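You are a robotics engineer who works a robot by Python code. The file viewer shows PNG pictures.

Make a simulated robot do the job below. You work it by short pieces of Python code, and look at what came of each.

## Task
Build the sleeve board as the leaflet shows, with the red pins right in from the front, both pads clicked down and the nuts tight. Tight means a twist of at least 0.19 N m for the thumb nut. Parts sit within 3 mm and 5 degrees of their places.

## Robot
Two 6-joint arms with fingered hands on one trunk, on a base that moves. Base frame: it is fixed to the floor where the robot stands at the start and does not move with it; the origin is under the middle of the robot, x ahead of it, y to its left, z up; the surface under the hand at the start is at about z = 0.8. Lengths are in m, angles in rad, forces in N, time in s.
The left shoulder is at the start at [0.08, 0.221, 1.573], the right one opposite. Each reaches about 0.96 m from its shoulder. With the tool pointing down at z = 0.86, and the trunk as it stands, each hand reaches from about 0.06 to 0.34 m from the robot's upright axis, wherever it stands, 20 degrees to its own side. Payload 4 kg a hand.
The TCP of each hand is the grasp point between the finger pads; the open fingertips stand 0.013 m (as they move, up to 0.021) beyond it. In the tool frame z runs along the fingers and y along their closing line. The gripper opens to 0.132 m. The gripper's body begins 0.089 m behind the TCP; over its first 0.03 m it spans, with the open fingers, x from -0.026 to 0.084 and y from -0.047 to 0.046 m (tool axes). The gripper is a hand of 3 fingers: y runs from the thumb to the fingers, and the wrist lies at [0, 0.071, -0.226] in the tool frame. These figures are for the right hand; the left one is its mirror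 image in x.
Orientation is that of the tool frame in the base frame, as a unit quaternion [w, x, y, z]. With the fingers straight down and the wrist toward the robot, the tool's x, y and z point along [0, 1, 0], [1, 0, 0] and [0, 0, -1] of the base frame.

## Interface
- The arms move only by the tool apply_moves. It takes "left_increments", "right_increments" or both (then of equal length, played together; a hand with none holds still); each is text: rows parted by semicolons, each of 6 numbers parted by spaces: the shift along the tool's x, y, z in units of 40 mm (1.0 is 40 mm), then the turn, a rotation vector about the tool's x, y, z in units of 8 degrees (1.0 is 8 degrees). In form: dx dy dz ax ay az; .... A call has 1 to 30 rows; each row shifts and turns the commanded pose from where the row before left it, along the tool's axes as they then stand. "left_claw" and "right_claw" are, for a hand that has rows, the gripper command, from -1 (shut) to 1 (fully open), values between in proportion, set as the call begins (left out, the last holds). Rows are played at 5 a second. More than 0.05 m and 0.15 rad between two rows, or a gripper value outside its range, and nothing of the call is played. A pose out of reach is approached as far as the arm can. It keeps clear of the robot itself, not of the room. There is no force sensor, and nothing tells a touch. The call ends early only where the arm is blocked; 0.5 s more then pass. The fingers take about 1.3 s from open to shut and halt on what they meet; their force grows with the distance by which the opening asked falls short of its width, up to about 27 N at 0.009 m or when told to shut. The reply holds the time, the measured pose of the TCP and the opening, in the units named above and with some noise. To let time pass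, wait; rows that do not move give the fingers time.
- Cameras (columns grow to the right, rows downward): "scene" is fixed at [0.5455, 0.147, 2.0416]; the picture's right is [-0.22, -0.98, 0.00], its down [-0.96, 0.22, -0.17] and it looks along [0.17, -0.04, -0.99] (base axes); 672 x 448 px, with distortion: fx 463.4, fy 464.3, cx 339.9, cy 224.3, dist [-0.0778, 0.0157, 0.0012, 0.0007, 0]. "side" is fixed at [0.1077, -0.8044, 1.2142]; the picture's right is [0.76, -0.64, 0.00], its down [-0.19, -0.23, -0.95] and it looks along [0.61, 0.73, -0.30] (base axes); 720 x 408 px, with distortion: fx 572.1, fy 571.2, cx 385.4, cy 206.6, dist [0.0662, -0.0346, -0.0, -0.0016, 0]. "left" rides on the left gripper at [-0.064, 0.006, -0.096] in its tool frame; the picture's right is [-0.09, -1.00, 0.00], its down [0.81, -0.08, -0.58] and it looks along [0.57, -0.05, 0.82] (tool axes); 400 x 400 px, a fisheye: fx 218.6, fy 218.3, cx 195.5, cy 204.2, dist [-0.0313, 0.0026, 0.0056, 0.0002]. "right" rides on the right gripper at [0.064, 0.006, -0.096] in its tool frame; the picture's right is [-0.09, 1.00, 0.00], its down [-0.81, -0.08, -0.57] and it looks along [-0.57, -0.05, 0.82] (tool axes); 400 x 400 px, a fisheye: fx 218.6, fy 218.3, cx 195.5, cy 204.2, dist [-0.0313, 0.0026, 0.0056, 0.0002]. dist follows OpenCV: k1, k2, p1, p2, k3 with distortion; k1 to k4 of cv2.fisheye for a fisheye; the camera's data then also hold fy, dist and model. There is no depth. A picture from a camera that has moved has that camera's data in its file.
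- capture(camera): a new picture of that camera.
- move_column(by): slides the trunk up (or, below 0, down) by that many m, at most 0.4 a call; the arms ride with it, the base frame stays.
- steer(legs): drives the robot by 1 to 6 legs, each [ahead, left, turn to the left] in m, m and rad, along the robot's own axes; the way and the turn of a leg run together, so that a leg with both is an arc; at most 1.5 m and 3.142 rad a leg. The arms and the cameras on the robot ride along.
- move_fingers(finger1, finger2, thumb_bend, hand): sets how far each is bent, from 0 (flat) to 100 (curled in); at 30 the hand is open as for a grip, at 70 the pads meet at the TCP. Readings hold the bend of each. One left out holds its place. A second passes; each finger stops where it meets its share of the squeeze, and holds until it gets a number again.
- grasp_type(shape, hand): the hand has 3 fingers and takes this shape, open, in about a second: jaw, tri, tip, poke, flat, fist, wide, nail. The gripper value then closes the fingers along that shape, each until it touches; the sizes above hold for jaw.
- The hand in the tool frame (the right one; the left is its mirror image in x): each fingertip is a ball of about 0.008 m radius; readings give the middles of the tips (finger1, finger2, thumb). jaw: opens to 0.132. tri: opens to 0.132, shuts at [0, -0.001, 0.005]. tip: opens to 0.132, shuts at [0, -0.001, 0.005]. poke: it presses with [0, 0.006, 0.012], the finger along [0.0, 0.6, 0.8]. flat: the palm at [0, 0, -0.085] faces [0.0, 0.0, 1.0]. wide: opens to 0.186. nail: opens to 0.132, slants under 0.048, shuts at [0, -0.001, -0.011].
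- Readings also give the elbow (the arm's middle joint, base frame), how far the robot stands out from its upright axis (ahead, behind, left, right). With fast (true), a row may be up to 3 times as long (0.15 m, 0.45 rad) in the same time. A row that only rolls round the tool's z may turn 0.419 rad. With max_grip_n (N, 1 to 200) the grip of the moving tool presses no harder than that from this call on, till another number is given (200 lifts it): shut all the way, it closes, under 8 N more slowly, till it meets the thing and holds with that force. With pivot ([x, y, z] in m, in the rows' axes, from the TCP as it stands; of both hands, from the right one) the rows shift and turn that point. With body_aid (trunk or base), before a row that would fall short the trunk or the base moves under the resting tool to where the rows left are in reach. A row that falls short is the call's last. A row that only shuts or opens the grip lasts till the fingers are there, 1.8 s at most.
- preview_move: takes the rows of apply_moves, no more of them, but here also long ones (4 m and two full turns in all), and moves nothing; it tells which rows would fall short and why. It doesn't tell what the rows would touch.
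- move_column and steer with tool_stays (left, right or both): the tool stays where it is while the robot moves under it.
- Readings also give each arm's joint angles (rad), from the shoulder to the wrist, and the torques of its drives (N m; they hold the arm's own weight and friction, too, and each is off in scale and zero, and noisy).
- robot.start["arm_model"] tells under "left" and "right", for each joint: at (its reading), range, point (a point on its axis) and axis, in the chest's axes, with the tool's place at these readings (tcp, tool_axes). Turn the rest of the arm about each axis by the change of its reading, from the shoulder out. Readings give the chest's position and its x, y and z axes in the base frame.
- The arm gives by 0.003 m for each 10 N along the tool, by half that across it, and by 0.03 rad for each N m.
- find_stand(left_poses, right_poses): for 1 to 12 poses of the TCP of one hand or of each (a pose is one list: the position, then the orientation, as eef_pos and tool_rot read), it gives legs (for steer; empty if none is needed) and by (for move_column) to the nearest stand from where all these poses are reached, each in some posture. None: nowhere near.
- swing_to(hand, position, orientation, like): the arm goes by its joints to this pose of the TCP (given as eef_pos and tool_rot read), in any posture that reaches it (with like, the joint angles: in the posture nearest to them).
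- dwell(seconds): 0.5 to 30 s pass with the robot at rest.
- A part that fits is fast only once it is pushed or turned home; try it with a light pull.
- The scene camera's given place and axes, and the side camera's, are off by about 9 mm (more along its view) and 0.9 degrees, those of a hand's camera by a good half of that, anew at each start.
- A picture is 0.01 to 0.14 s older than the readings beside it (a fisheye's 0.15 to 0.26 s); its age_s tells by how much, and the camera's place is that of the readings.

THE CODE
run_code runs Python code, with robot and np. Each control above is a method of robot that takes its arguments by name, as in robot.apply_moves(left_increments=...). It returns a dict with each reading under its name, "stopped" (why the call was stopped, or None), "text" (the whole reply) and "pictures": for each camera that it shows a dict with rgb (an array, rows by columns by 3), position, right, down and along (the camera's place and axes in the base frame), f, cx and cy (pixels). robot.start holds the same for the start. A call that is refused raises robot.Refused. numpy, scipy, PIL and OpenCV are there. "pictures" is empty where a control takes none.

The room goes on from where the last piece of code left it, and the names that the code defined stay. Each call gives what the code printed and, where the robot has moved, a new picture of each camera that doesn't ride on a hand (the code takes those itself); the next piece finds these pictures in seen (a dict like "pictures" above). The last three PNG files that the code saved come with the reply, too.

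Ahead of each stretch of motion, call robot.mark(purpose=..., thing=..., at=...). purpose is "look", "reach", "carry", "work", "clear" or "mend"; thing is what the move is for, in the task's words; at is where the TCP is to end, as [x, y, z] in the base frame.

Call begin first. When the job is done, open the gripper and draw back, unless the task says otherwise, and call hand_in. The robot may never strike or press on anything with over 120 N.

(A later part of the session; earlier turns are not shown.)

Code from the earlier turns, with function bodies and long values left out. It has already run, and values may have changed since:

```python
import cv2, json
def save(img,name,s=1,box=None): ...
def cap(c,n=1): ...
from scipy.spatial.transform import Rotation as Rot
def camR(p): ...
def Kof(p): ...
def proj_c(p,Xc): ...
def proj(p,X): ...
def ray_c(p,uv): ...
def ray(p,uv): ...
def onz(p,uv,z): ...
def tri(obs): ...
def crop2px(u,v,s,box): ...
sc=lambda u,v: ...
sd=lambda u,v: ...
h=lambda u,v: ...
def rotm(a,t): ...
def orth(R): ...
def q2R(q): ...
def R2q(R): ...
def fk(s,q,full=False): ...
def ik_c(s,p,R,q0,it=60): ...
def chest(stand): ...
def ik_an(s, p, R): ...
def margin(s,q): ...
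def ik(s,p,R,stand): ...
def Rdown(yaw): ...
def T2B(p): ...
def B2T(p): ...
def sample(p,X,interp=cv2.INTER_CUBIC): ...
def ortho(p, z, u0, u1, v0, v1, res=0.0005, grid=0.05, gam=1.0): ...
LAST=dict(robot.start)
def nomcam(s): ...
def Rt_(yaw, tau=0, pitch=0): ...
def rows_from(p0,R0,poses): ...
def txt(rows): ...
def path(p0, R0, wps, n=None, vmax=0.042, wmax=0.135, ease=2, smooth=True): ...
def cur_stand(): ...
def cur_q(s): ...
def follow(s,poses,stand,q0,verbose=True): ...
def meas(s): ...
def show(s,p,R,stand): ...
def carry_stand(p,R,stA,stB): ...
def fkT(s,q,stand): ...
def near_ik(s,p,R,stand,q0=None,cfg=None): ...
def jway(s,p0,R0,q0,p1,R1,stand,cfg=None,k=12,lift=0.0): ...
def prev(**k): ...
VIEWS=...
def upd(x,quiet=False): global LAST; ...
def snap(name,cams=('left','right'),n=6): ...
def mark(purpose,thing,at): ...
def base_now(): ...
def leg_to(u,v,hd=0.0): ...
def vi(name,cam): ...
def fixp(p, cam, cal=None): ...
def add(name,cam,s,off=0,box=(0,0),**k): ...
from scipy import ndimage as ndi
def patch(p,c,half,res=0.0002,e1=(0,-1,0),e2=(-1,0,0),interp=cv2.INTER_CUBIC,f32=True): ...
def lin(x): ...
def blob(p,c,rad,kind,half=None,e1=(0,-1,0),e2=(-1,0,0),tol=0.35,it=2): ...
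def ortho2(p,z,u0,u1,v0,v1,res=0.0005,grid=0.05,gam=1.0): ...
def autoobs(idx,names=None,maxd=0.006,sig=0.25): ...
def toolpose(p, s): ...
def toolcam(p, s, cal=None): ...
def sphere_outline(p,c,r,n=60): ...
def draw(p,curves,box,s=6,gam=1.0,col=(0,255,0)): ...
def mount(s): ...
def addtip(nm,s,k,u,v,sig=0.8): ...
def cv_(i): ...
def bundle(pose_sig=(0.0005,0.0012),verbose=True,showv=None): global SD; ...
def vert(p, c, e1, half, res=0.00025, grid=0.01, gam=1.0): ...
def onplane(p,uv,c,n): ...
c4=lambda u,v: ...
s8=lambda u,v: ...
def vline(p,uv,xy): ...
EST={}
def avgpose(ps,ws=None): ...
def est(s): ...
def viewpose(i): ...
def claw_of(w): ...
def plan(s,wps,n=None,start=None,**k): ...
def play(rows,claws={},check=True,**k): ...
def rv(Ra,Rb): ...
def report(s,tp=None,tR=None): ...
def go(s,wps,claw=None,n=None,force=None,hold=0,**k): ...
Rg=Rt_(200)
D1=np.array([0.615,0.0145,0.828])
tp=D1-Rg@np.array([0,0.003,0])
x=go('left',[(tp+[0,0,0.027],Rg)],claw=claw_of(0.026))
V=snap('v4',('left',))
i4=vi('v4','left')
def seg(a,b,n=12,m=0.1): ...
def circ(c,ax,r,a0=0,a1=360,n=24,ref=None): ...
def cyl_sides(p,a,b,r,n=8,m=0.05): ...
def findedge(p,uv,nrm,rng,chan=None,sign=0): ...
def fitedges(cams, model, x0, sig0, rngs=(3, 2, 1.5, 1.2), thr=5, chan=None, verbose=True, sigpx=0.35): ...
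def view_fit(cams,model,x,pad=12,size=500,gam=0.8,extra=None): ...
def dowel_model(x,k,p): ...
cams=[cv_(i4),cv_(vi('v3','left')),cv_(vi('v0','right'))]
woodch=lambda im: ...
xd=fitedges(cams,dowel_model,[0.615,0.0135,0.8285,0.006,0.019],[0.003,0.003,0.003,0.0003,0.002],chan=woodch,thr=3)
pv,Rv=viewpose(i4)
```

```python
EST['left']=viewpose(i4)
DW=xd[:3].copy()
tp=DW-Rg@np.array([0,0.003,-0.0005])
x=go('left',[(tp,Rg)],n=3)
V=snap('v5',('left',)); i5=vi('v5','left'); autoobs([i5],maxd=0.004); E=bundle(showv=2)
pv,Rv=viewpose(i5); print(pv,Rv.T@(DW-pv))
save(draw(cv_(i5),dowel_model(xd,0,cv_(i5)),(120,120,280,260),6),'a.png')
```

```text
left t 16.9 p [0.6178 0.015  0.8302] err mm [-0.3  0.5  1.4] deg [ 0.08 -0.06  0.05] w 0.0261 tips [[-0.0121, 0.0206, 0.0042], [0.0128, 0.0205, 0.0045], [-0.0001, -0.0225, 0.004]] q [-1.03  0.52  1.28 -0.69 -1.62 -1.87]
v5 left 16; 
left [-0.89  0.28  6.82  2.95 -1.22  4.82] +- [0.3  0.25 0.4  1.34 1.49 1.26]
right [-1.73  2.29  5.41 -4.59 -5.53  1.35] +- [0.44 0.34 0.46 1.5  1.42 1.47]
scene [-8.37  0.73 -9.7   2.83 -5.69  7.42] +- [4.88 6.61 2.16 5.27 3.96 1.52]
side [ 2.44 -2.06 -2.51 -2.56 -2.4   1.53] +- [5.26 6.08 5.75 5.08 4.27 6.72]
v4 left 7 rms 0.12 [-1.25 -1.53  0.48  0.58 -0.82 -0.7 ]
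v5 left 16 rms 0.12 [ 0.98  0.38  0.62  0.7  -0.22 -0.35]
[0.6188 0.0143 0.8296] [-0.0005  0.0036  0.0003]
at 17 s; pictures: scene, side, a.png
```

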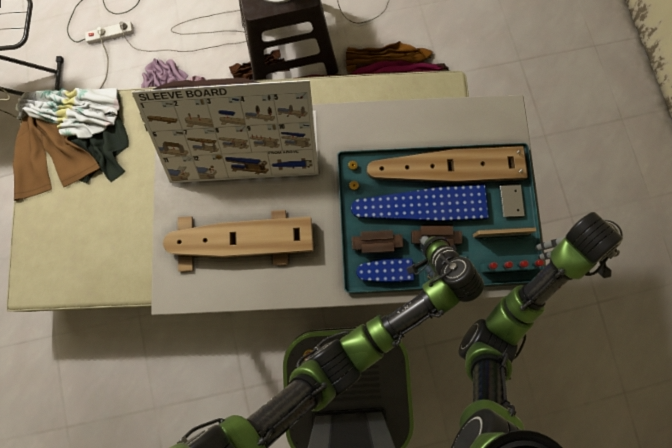

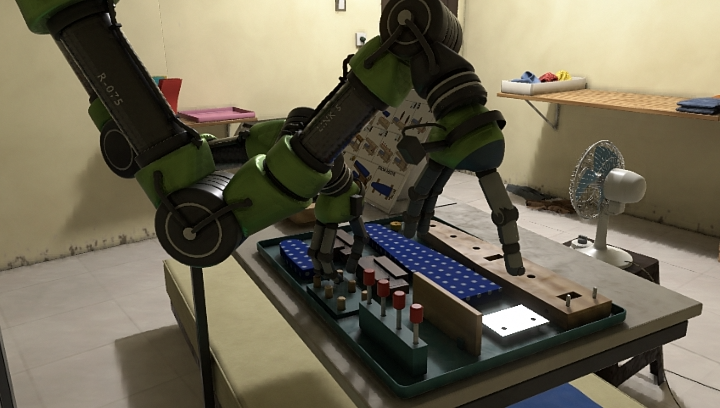

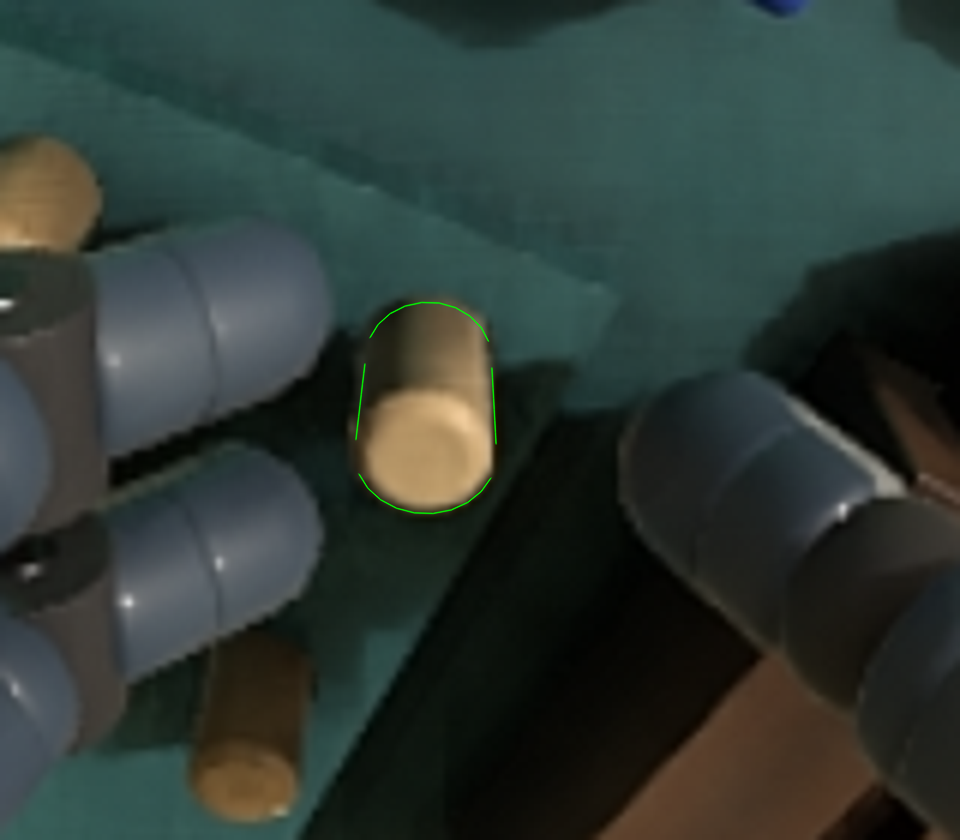

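```python
x=play({'left':np.array([[0,0,0.02,0,0,0],[0]*6,[0]*6])},{'left':-1},max_grip_n=14)
report('left')
V=snap('v6',('left',)); i6=vi('v6','left'); autoobs([i6],maxd=0.004); E=bundle(showv=1)
pv,Rv=viewpose(i6); print(pv,Rv.T@(DW-pv))
save(draw(cv_(i6),dowel_model(xd,0,cv_(i6)),(120,120,280,260),6),'a.png')
```

```text
left t 18.8 p [0.6178 0.015  0.8288]  w 0.0 tips [[-0.012, 0.0022, 0.0033], [0.0118, 0.0032, 0.0034], [-0.0005, -0.0032, 0.0004]] q [-1.03  0.52  1.28 -0.69 -1.62 -1.86]
v6 left 17; 
left [-0.68  0.3   6.78  2.89 -2.03  4.38] +- [0.3  0.24 0.39 1.3  1.47 1.25]
right [-1.81  2.34  5.4  -4.32 -5.3   1.14] +- [0.43 0.34 0.46 1.48 1.41 1.46]
scene [-7.8   0.49 -9.54  2.4  -5.92  7.52] +- [4.87 6.6  2.15 5.26 3.96 1.51]
side [ 2.37 -2.35 -2.06 -2.8  -2.49  1.73] +- [5.25 6.08 5.75 5.08 4.26 6.72]
v6 left 17 rms 0.08 [ 1.74 -0.31  0.52  0.57  0.34  0.06]
[0.6186 0.0146 0.8278] [-0.0002  0.0036 -0.0015]
at 19 s; pictures: scene, side, a.png
```

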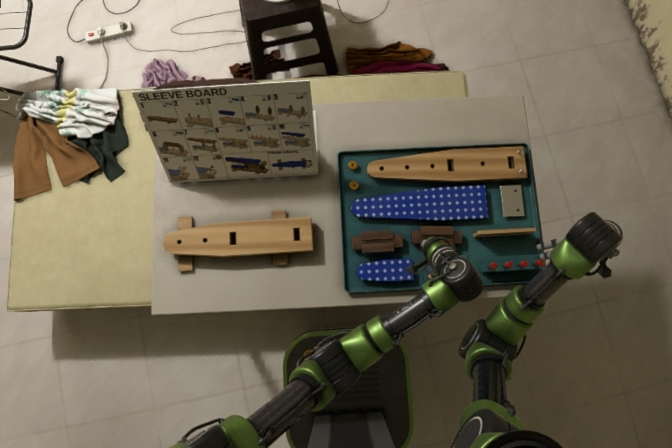

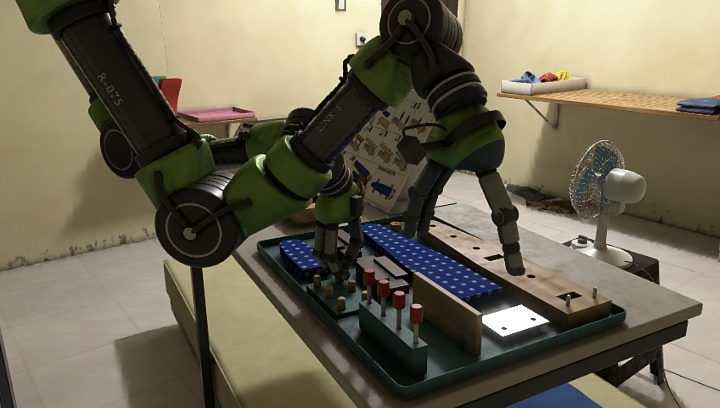

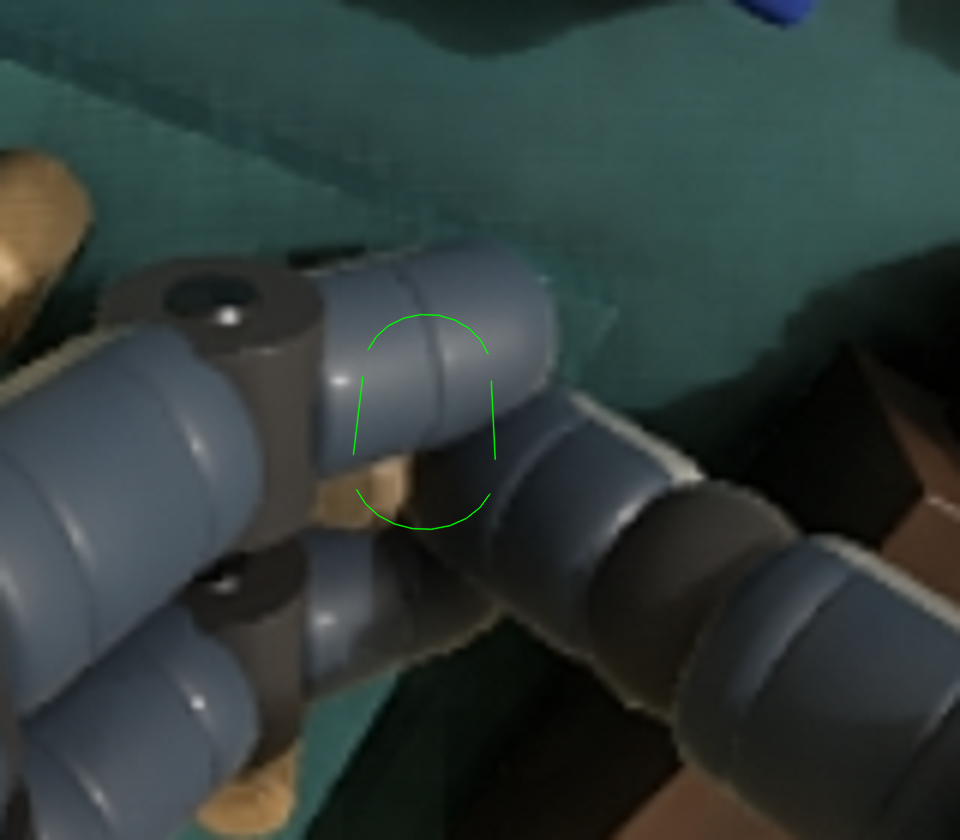

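```python
V=snap('v6',('right','side','scene'),10)
print(LAST['text'])
save(V['side'],'a.png',12,(295,240,375,320))
save(VIEWS[i6]['pic'],'b.png',3)
save(V['right'],'c.png',8,(320,90,400,190))
```

```text
clock: 18.8
left_eef_pos: [0.6121, -0.0914, 0.8293]
left_tool_rot: [-0.001, 0.766, -0.643, 0.0]
left_grip_width: 0.0
left_shape: tip
left_bend: [73.0, 72.0, 75.0]
left_fingertips: [[-0.012, 0.0022, 0.0033], [0.0118, 0.0032, 0.0034], [-0.0005, -0.0032, 0.0004]]
left_joint angles: [-1.031, 0.517, 0.0, 1.283, -0.686, -1.623, -1.864]
left_joint torques: [-0.71, 20.27, 0.3, 7.48, -0.02, -0.07, -0.16]
left_elbow: [0.4155, 0.2136, 1.014]
right_eef_pos: [0.5587, -0.4003, 0.9826]
right_tool_rot: [0.002, -0.001, 1.0, 0.001]
right_grip_width: 0.1316
right_shape: jaw
right_bend: [30.0, 30.0, 30.0]
right_fingertips: [[0.0116, 0.0732, 0.0048], [-0.0117, 0.0745, 0.0052], [-0.0002, -0.0745, 0.0043]]
right_joint angles: [0.642, 0.36, 0.0, 2.037, -0.468, -1.817, -2.637]
right_joint torques: [-0.13, 17.05, -1.22, 4.89, 0.11, 0.53, -0.08]
right_elbow: [0.3799, -0.1384, 0.9827]
left joints allow a turn about the tool's z of: [1.047, -0.698]
trunk travel left (down, up): [-0.573, 0.267]
robot x, y, heading: [0.2182, 0.2137, -0.171]
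stands out: [0.491, 0.29, 0.317, 0.635]
chest position: [0.2241, 0.2127, 1.3217]
chest axes: [[0.9854, -0.17, -0.0022], [0.17, 0.9854, 0.0019], [0.0018, -0.0023, 1.0]]
at 19 s; pictures: a.png, b.png, c.png
```

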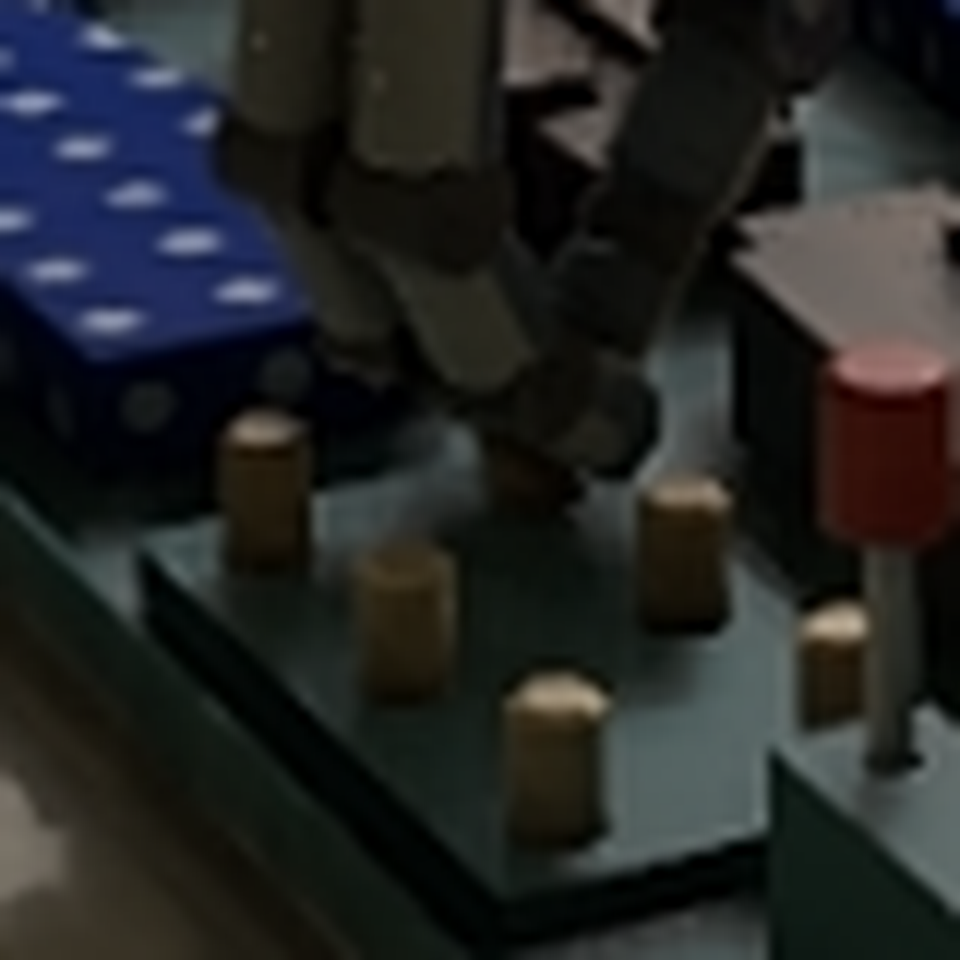

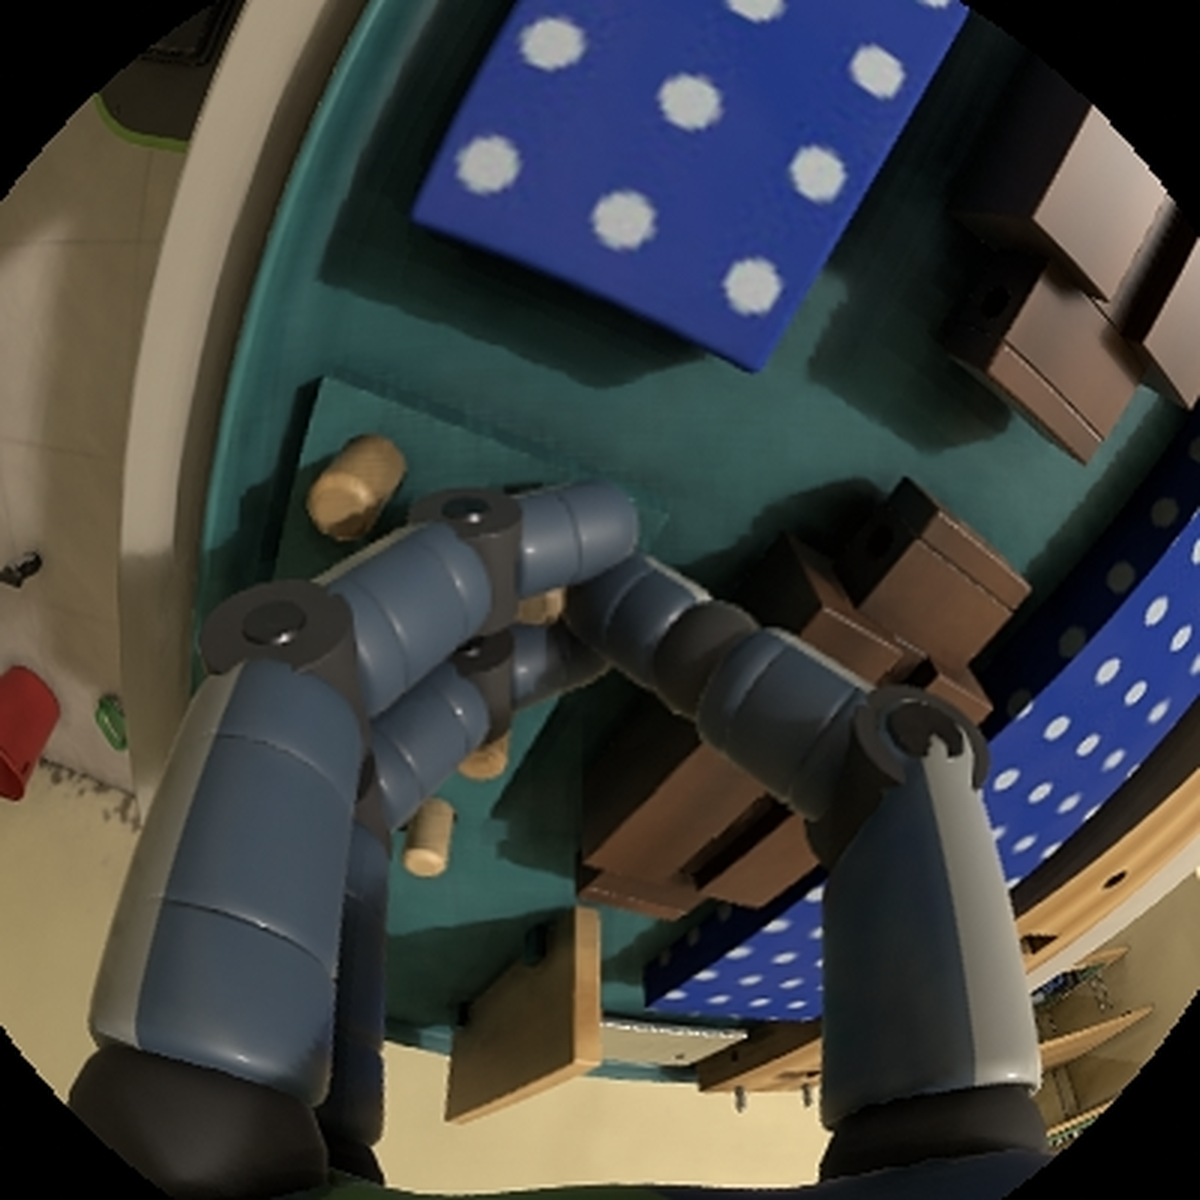

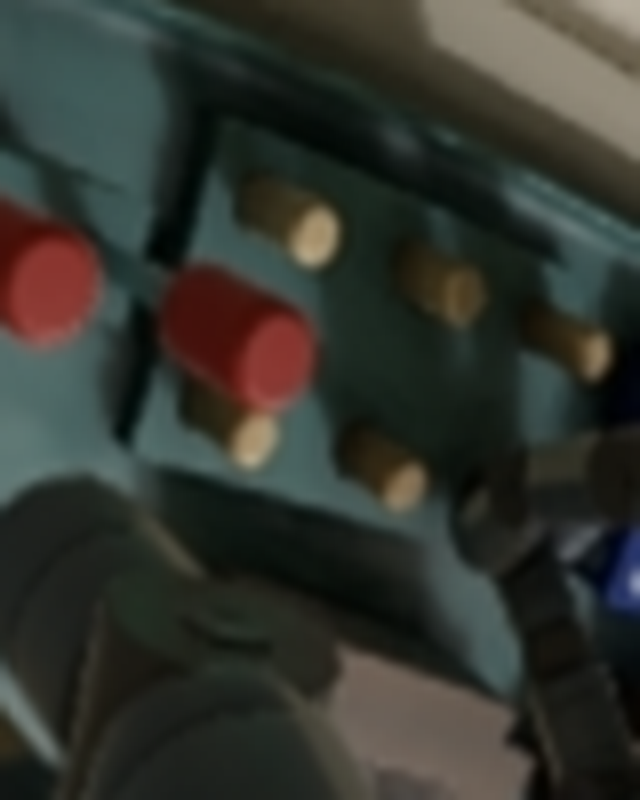

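```python
pv,Rv=viewpose(i6)
mark('mend','dowel',pv+Rv@np.array([0,-0.008,-0.002]))
x=play({'left':np.array([[0,-0.003,0,0,0,0],[0,-0.003,-0.0005,0,0,0],[0,-0.002,-0.0015,0,0,0]])/0.04})
report('left')
V=snap('v7',('left','side'),8); i7=vi('v7','left'); autoobs([i7],maxd=0.004); E=bundle(verbose=False)
pv,Rv=viewpose(i7); print(pv,Rv.T@(DW-pv))
save(draw(cv_(i7),dowel_model(xd,0,cv_(i7)),(120,120,280,260),6),'a.png')
save(V['side'],'b.png',12,(295,240,375,320))
```

```text
left t 19.9 p [0.6259 0.0176 0.83  ]  w 0.0 tips [[-0.012, 0.0022, 0.0033], [0.0118, 0.0032, 0.0034], [0.0002, -0.002, 0.0008]] q [-1.02  0.52  1.28 -0.68 -1.62 -1.87]
v7 left 5; 
[0.6249 0.0166 0.8299] [-0.0004  0.0101  0.0006]
at 20 s; pictures: scene, side, a.png, b.png
```

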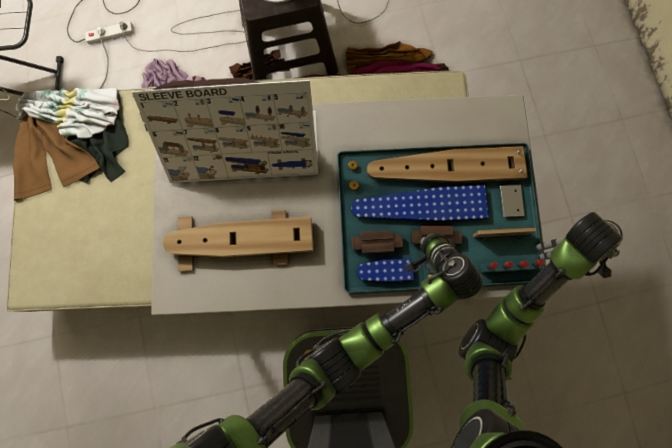

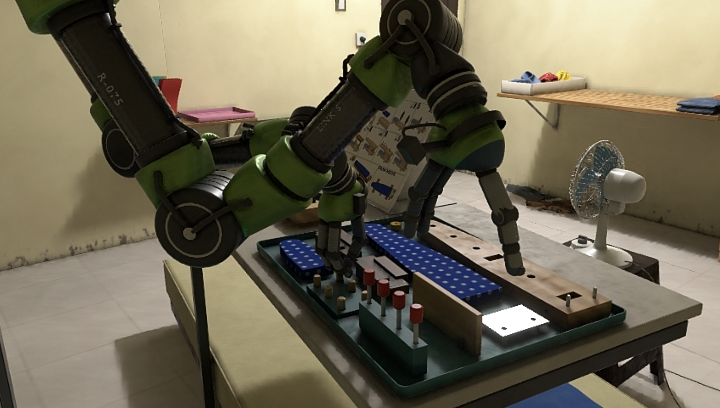

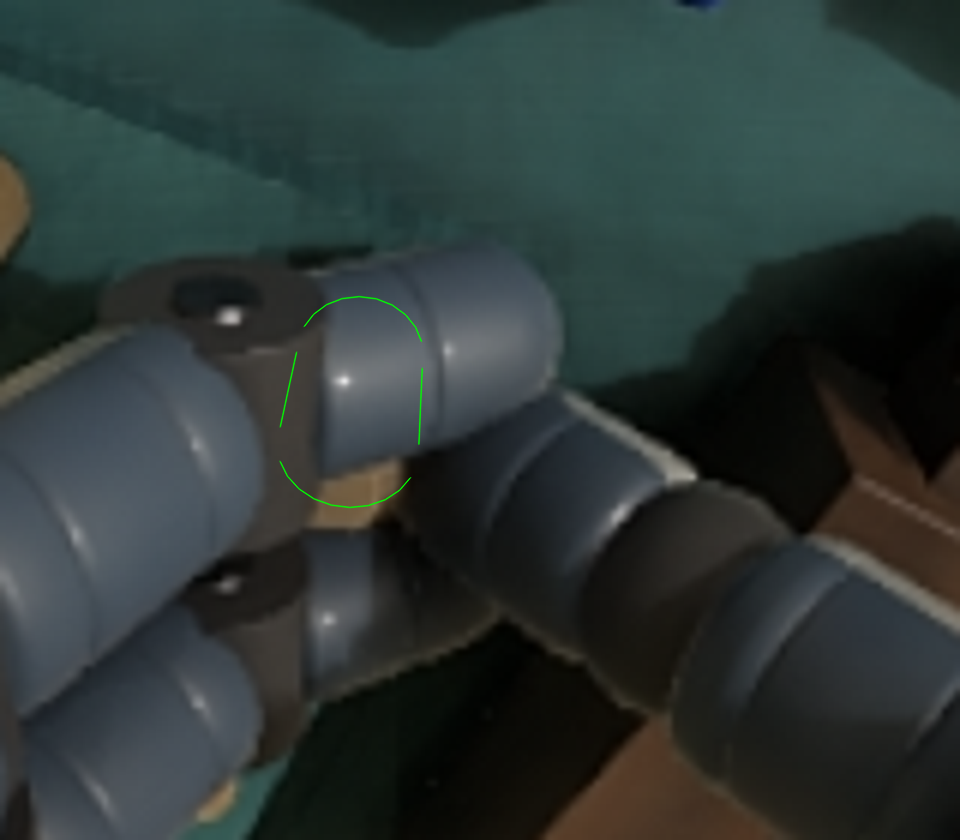

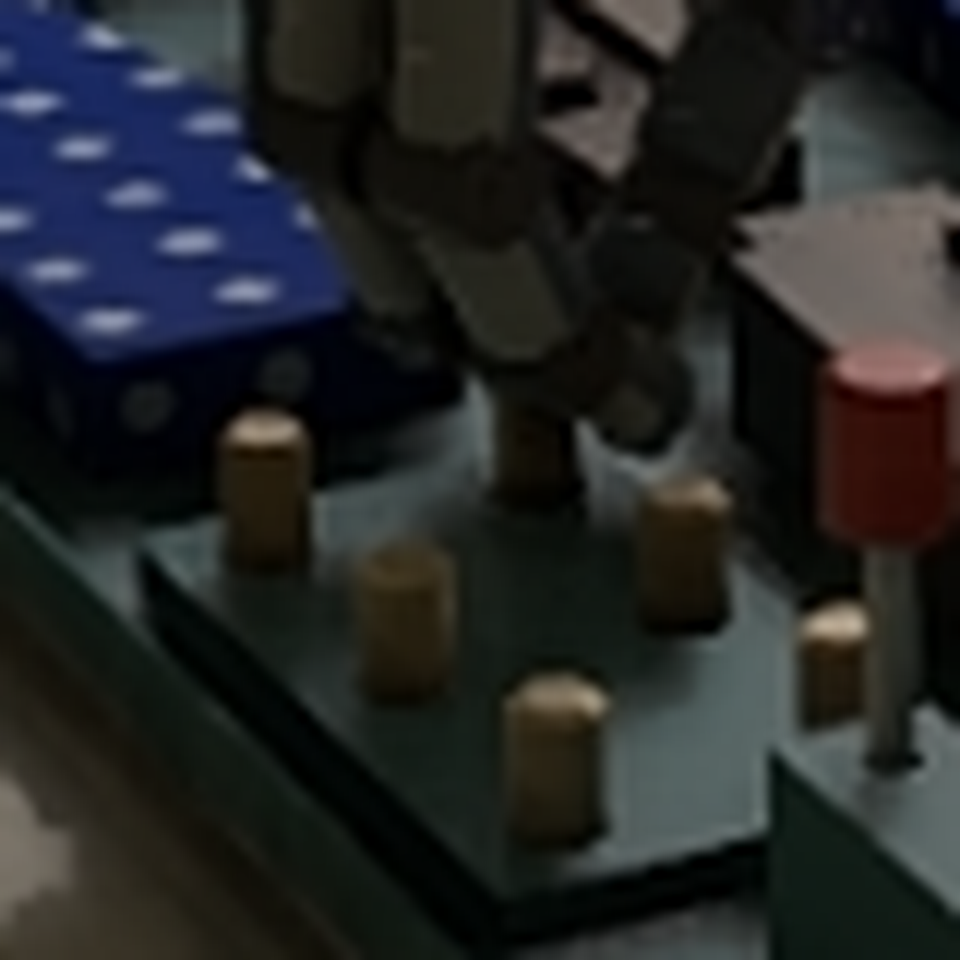

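```python
x=play({'left':np.array([[0,-0.001,0.0015,0,0,0],[0,-0.001,0.0015,0,0,0]])/0.04})
x=upd(robot.move_fingers(finger1=58,thumb_bend=70,hand='left'))
report('left'); print(LAST['left_bend'])
V=snap('v8',('left','side'),8); i8=vi('v8','left'); autoobs([i8],maxd=0.004); E=bundle(verbose=False)
pv,Rv=viewpose(i8); print(pv,Rv.T@(DW-pv))
save(draw(cv_(i8),dowel_model(xd,0,cv_(i8)),(120,120,280,260),6),'a.png')
save(V['side'],'b.png',12,(295,240,375,320))
```

```text
left t 22.3 p [0.6275 0.0182 0.8274]  w 0.0218 tips [[-0.0117, 0.0254, 0.0054], [0.0124, -0.0015, 0.0016], [-0.0001, -0.0094, 0.0052]] q [-1.01  0.52  1.27 -0.68 -1.61 -1.87]
[59.0, 75.0, 70.0]
v8 left 16; 
[0.6279 0.0179 0.8271] [-0.0003  0.0135 -0.0022]
at 22 s; pictures: scene, side, a.png, b.png
```

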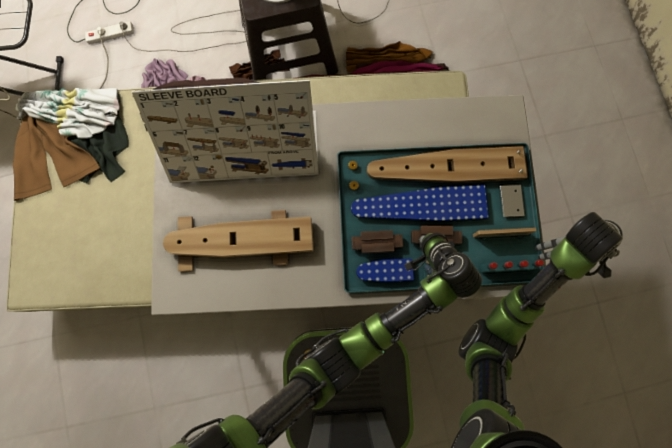

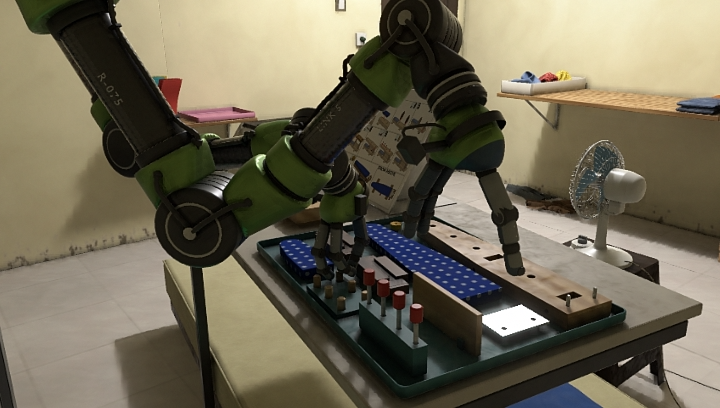

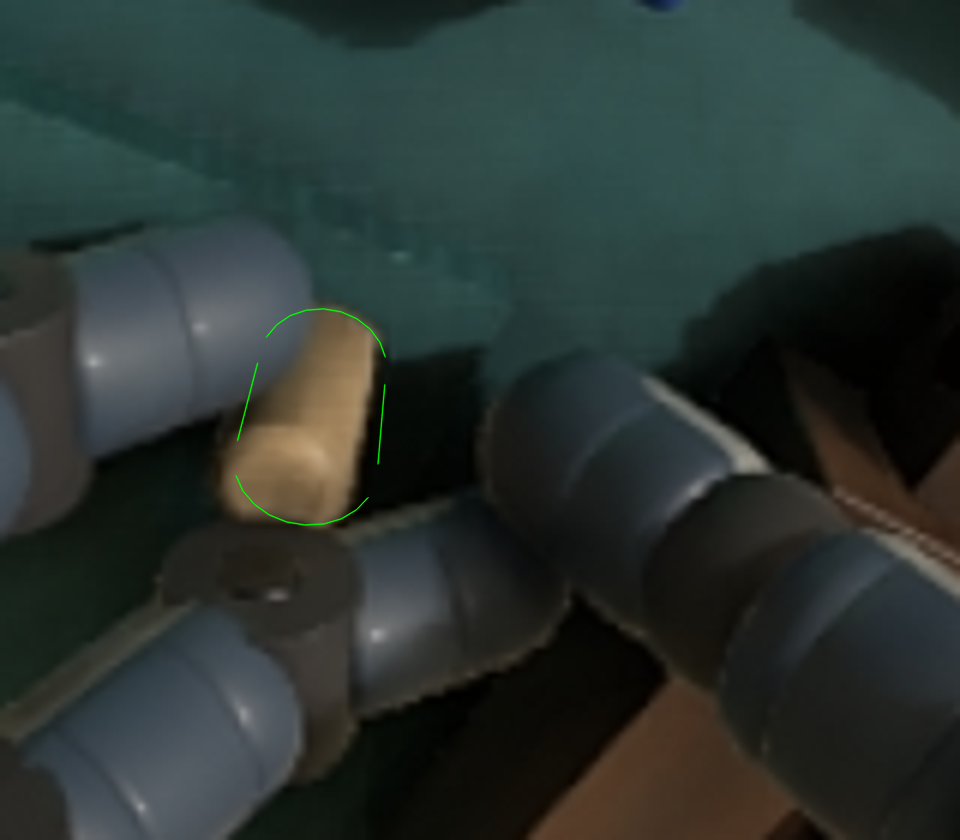

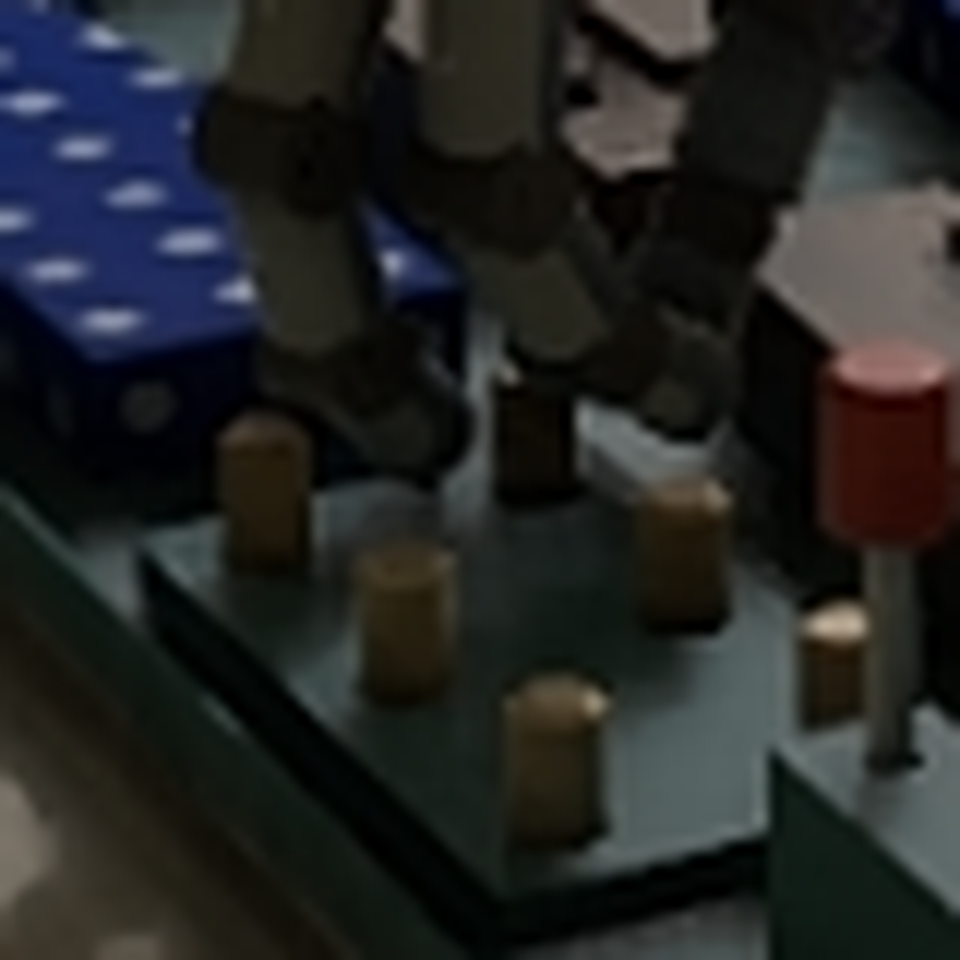

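```python
EST['left']=viewpose(i8); pv,Rv=EST['left']
PIN2=np.array([0.006,-0.0005,-0.001])   # dowel top in tool frame for the two-point pinch
tp=DW-Rg@PIN2
mark('mend','dowel',tp)
r1,P1=plan('left',[(pv+[0,0,0.017],Rg)],n=2)
r2,P2=plan('left',[(tp+[0,0,0.016],Rg),(tp,Rg)],n=6,start=P1[-1])
play({'left':r1}); play({'left':r2},{'left':claw_of(0.024)}); report('left',tp,Rg)
V=snap('v9',('left',),8); i9=vi('v9','left'); autoobs([i9],maxd=0.004); E=bundle(verbose=False)
pv,Rv=viewpose(i9); print(pv,Rv.T@(DW-pv))
save(draw(cv_(i9),dowel_model(xd,0,cv_(i9)),(120,120,280,260),6),'a.png')
```

```text
left t 24.9 p [0.6115 0.0195 0.8294] err mm [-1.2  0.5  1.1] deg [ 0.1  -0.02  0.06] w 0.0237 tips [[-0.0117, 0.0203, 0.0051], [0.0115, 0.02, 0.0054], [0.0001, -0.0208, 0.0039]] q [-1.04  0.5   1.32 -0.69 -1.64 -1.87]
v9 left 15; 
[0.6115 0.0193 0.8291] [ 0.0067 -0.0014 -0.0002]
at 25 s; pictures: scene, side, a.png
```

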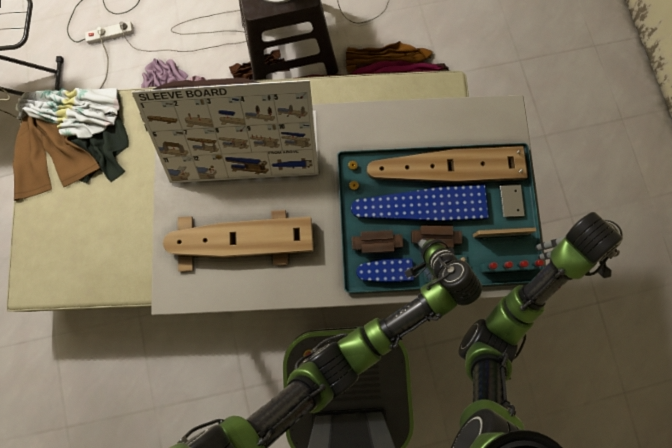

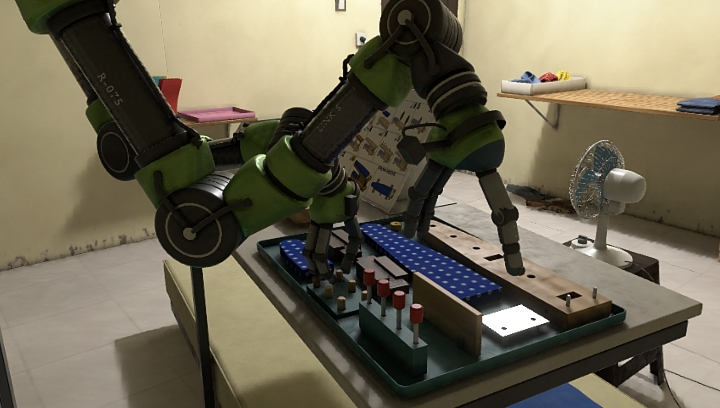

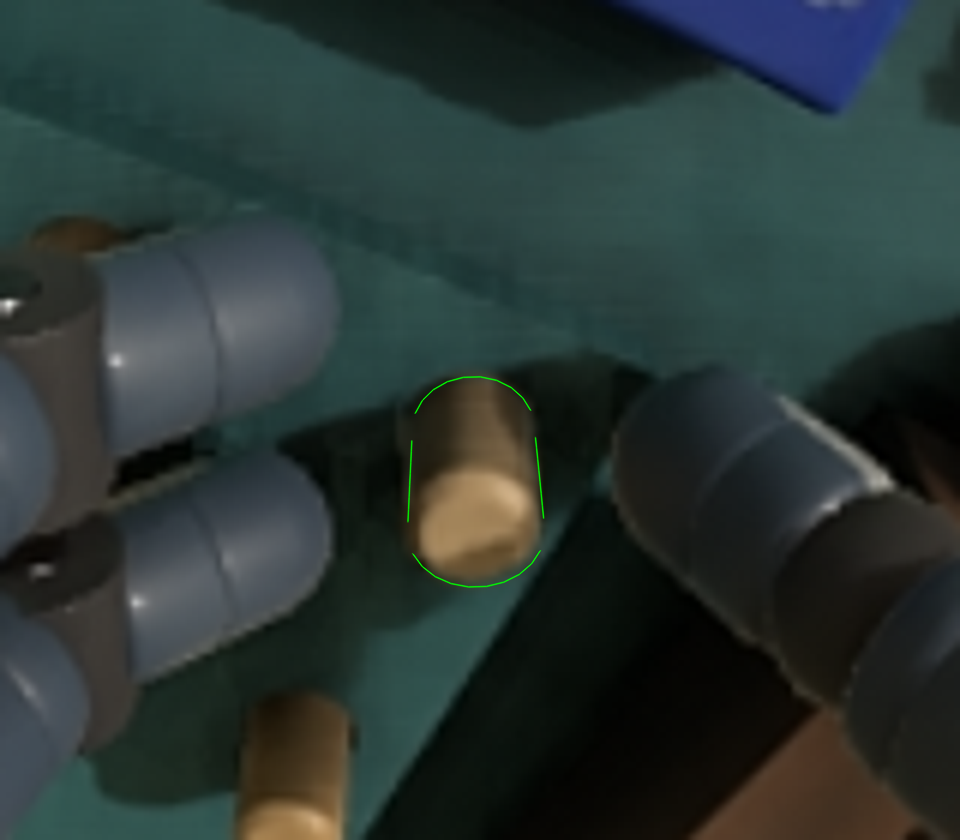

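```python
x=upd(robot.move_fingers(finger2=70,thumb_bend=69.5,hand='left'))
report('left'); print(LAST['left_bend'])
V=snap('v10',('left',),8); i10=vi('v10','left'); autoobs([i10],maxd=0.004); E=bundle(verbose=False)
pv,Rv=viewpose(i10); print(pv,Rv.T@(DW-pv))
save(draw(cv_(i10),dowel_model(xd,0,cv_(i10)),(120,120,280,260),6),'a.png')
```

```text
left t 26.4 p [0.6115 0.0194 0.8293]  w 0.0185 tips [[-0.0117, 0.0203, 0.0051], [0.012, 0.0098, 0.0059], [-0.0007, -0.0109, 0.0052]] q [-1.04  0.5   1.32 -0.69 -1.64 -1.87]
[63.0, 69.0, 69.0]
v10 left 16; 
[0.6116 0.0191 0.8287] [ 0.0065 -0.0014 -0.0006]
at 26 s; pictures: scene, side, a.png
```

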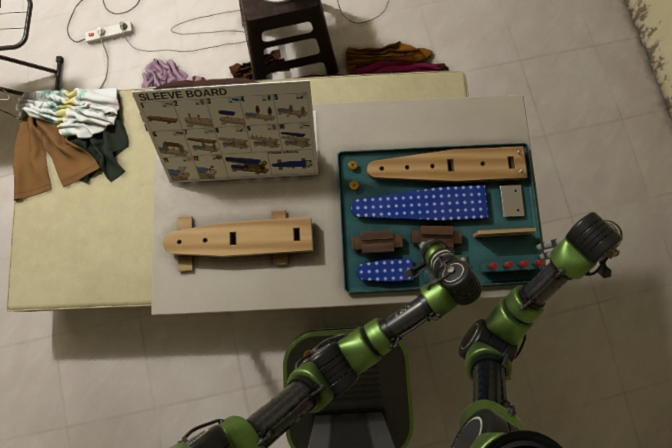

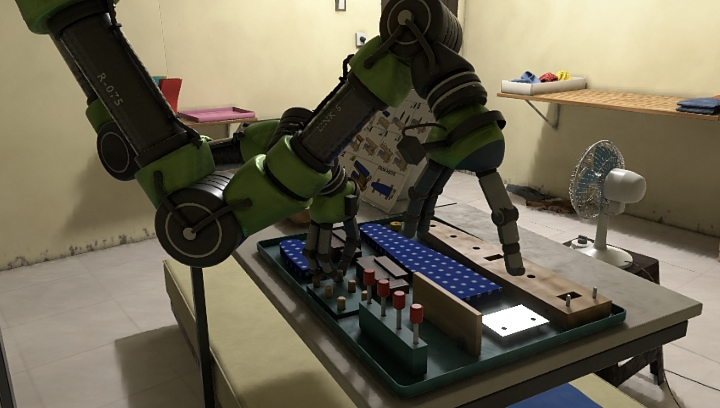

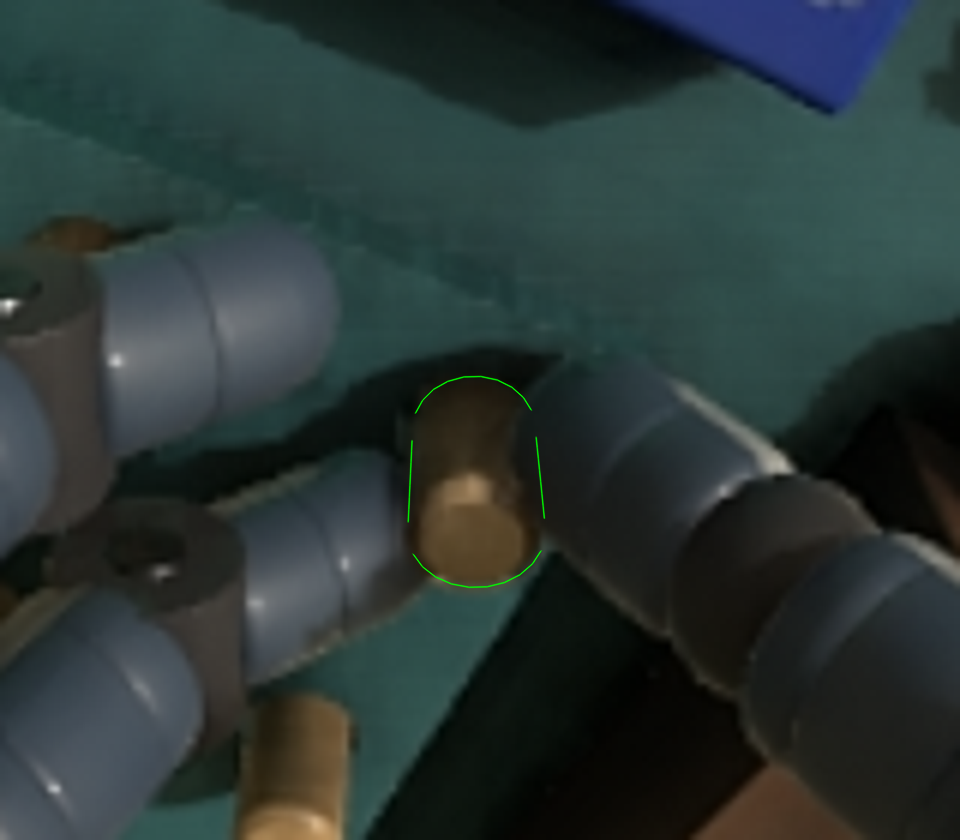

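```python
EST['left']=viewpose(i10); pv,Rv=EST['left']
mark('carry','dowel',[0.7012,0.6774,0.88])
x=go('left',[(pv+[0,0,0.045],Rg)],n=5)
V=snap('v11',('left',),8); i11=vi('v11','left'); autoobs([i11],maxd=0.004); E=bundle(verbose=False)
def axdir(a,b): v=np.array([a,b,1.]); return v/np.linalg.norm(v)
def held_dowel(x,k,p):
    top=x[:3]; ax=axdir(x[3],x[4]); L=x[5]; r=0.006; d=p['position']-top
    cs=cyl_sides(p,top+ax*0.012,top+ax*(L-0.002),r,8)
    cs.append(circ(top+ax*0.0015,ax,r,120,240,10,ref=d))
    cs.append(circ(top+ax*0.0015,ax,r,-50,50,8,ref=d))
    cs.append(circ(top+ax*(L-0.0015),ax,r,-70,70,10,ref=d))
    return cs
q=toolcam(V['left'],'left')
xh=fitedges([q],held_dowel,[0.0065,-0.0012,-0.0006,0,0,0.03],[0.002,0.002,0.0003,0.02,0.05,0.004],chan=woodch,thr=2)
save(np.hstack([draw(q,held_dowel(xh,0,q),(160,140,240,240),8,0.7),draw(q,[],(160,140,240,240),8,0.7)]),'a.png')
```

```text
left t 27.9 p [0.6125 0.0194 0.8738] err mm [0.9 0.2 0. ] deg [ 0.09  0.03 -0.43] w 0.0183 tips [[-0.0117, 0.0203, 0.0051], [0.012, 0.0098, 0.0059], [-0.0005, -0.0112, 0.004]] q [-1.03  0.52  1.41 -0.69 -1.72 -1.95]
v11 left 32; 
fit [ 0.0068 -0.0007 -0.0006 -0.0085 -0.044   0.026 ] sd*1e3 [ 0.22  0.15  0.29 13.86  8.58  0.62] n 34 / 44 med 0.12
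at 28 s; pictures: scene, side, a.png
```

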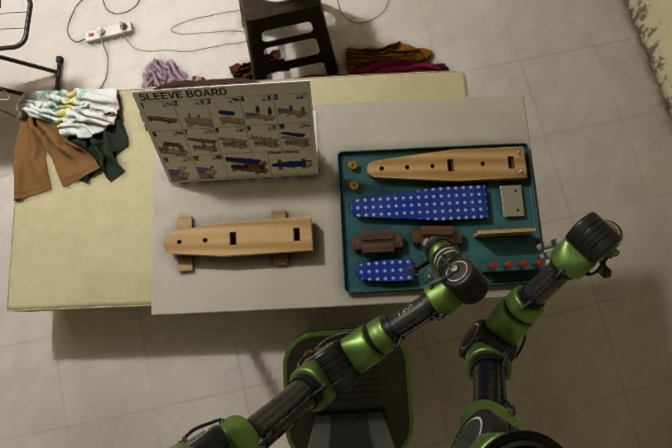

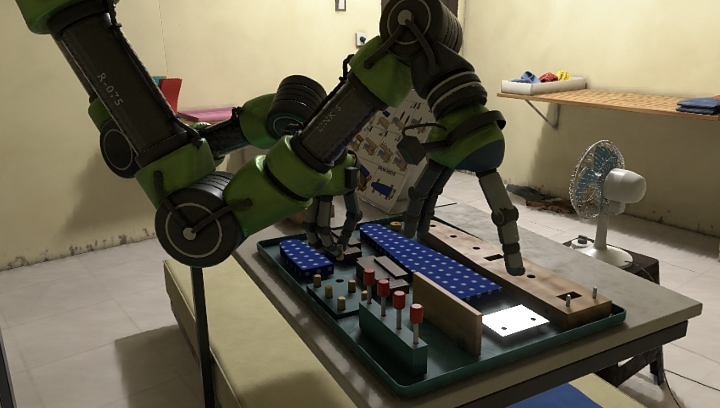

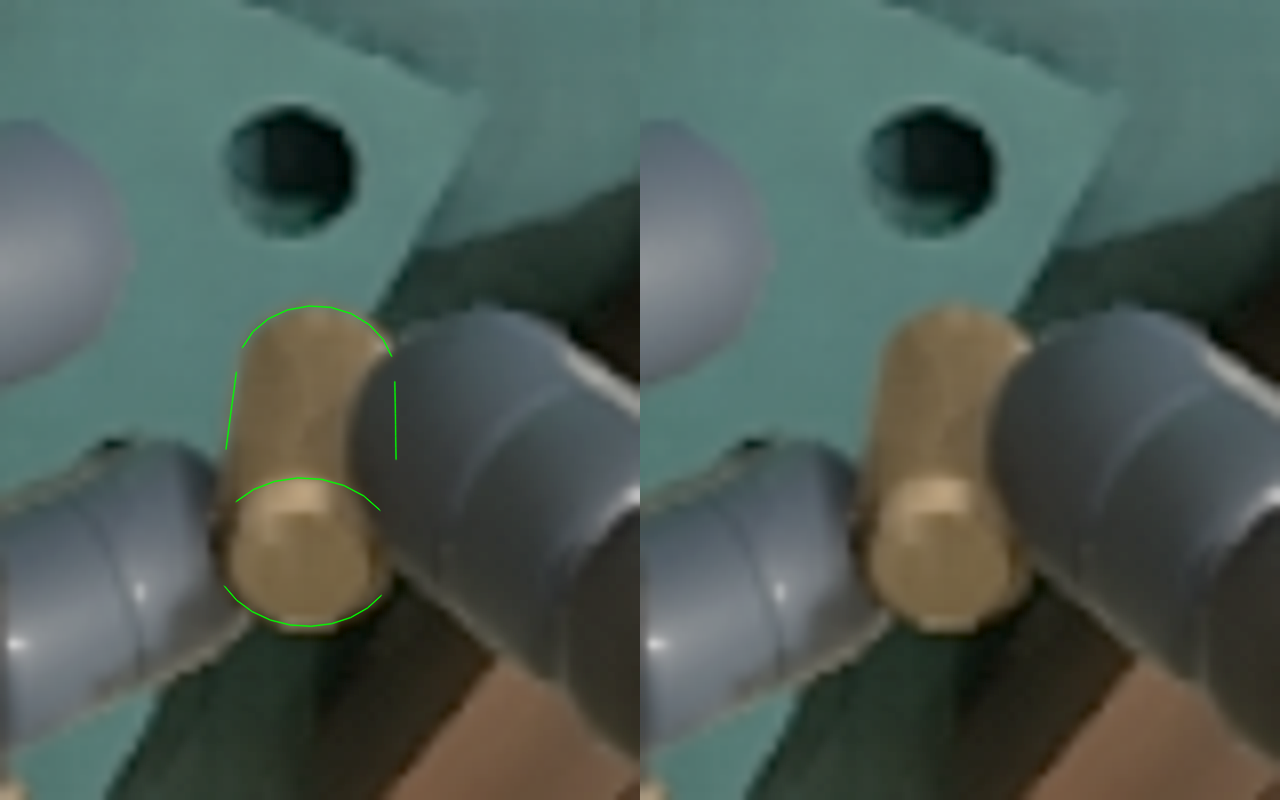

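```python
V2=snap('v11',('side','right'),10)
save((255*(V2['side']['rgb']/255.)**0.6),'a.png',12,(295,210,375,290))
save(draw(V['left'],[],(60,0,360,260),4,0.6),'b.png')
save(draw(VIEWS[i4]['pic'],[],(100,0,400,260),4,0.6),'c.png')
```

```text
at 28 s; pictures: a.png, b.png, c.png
```

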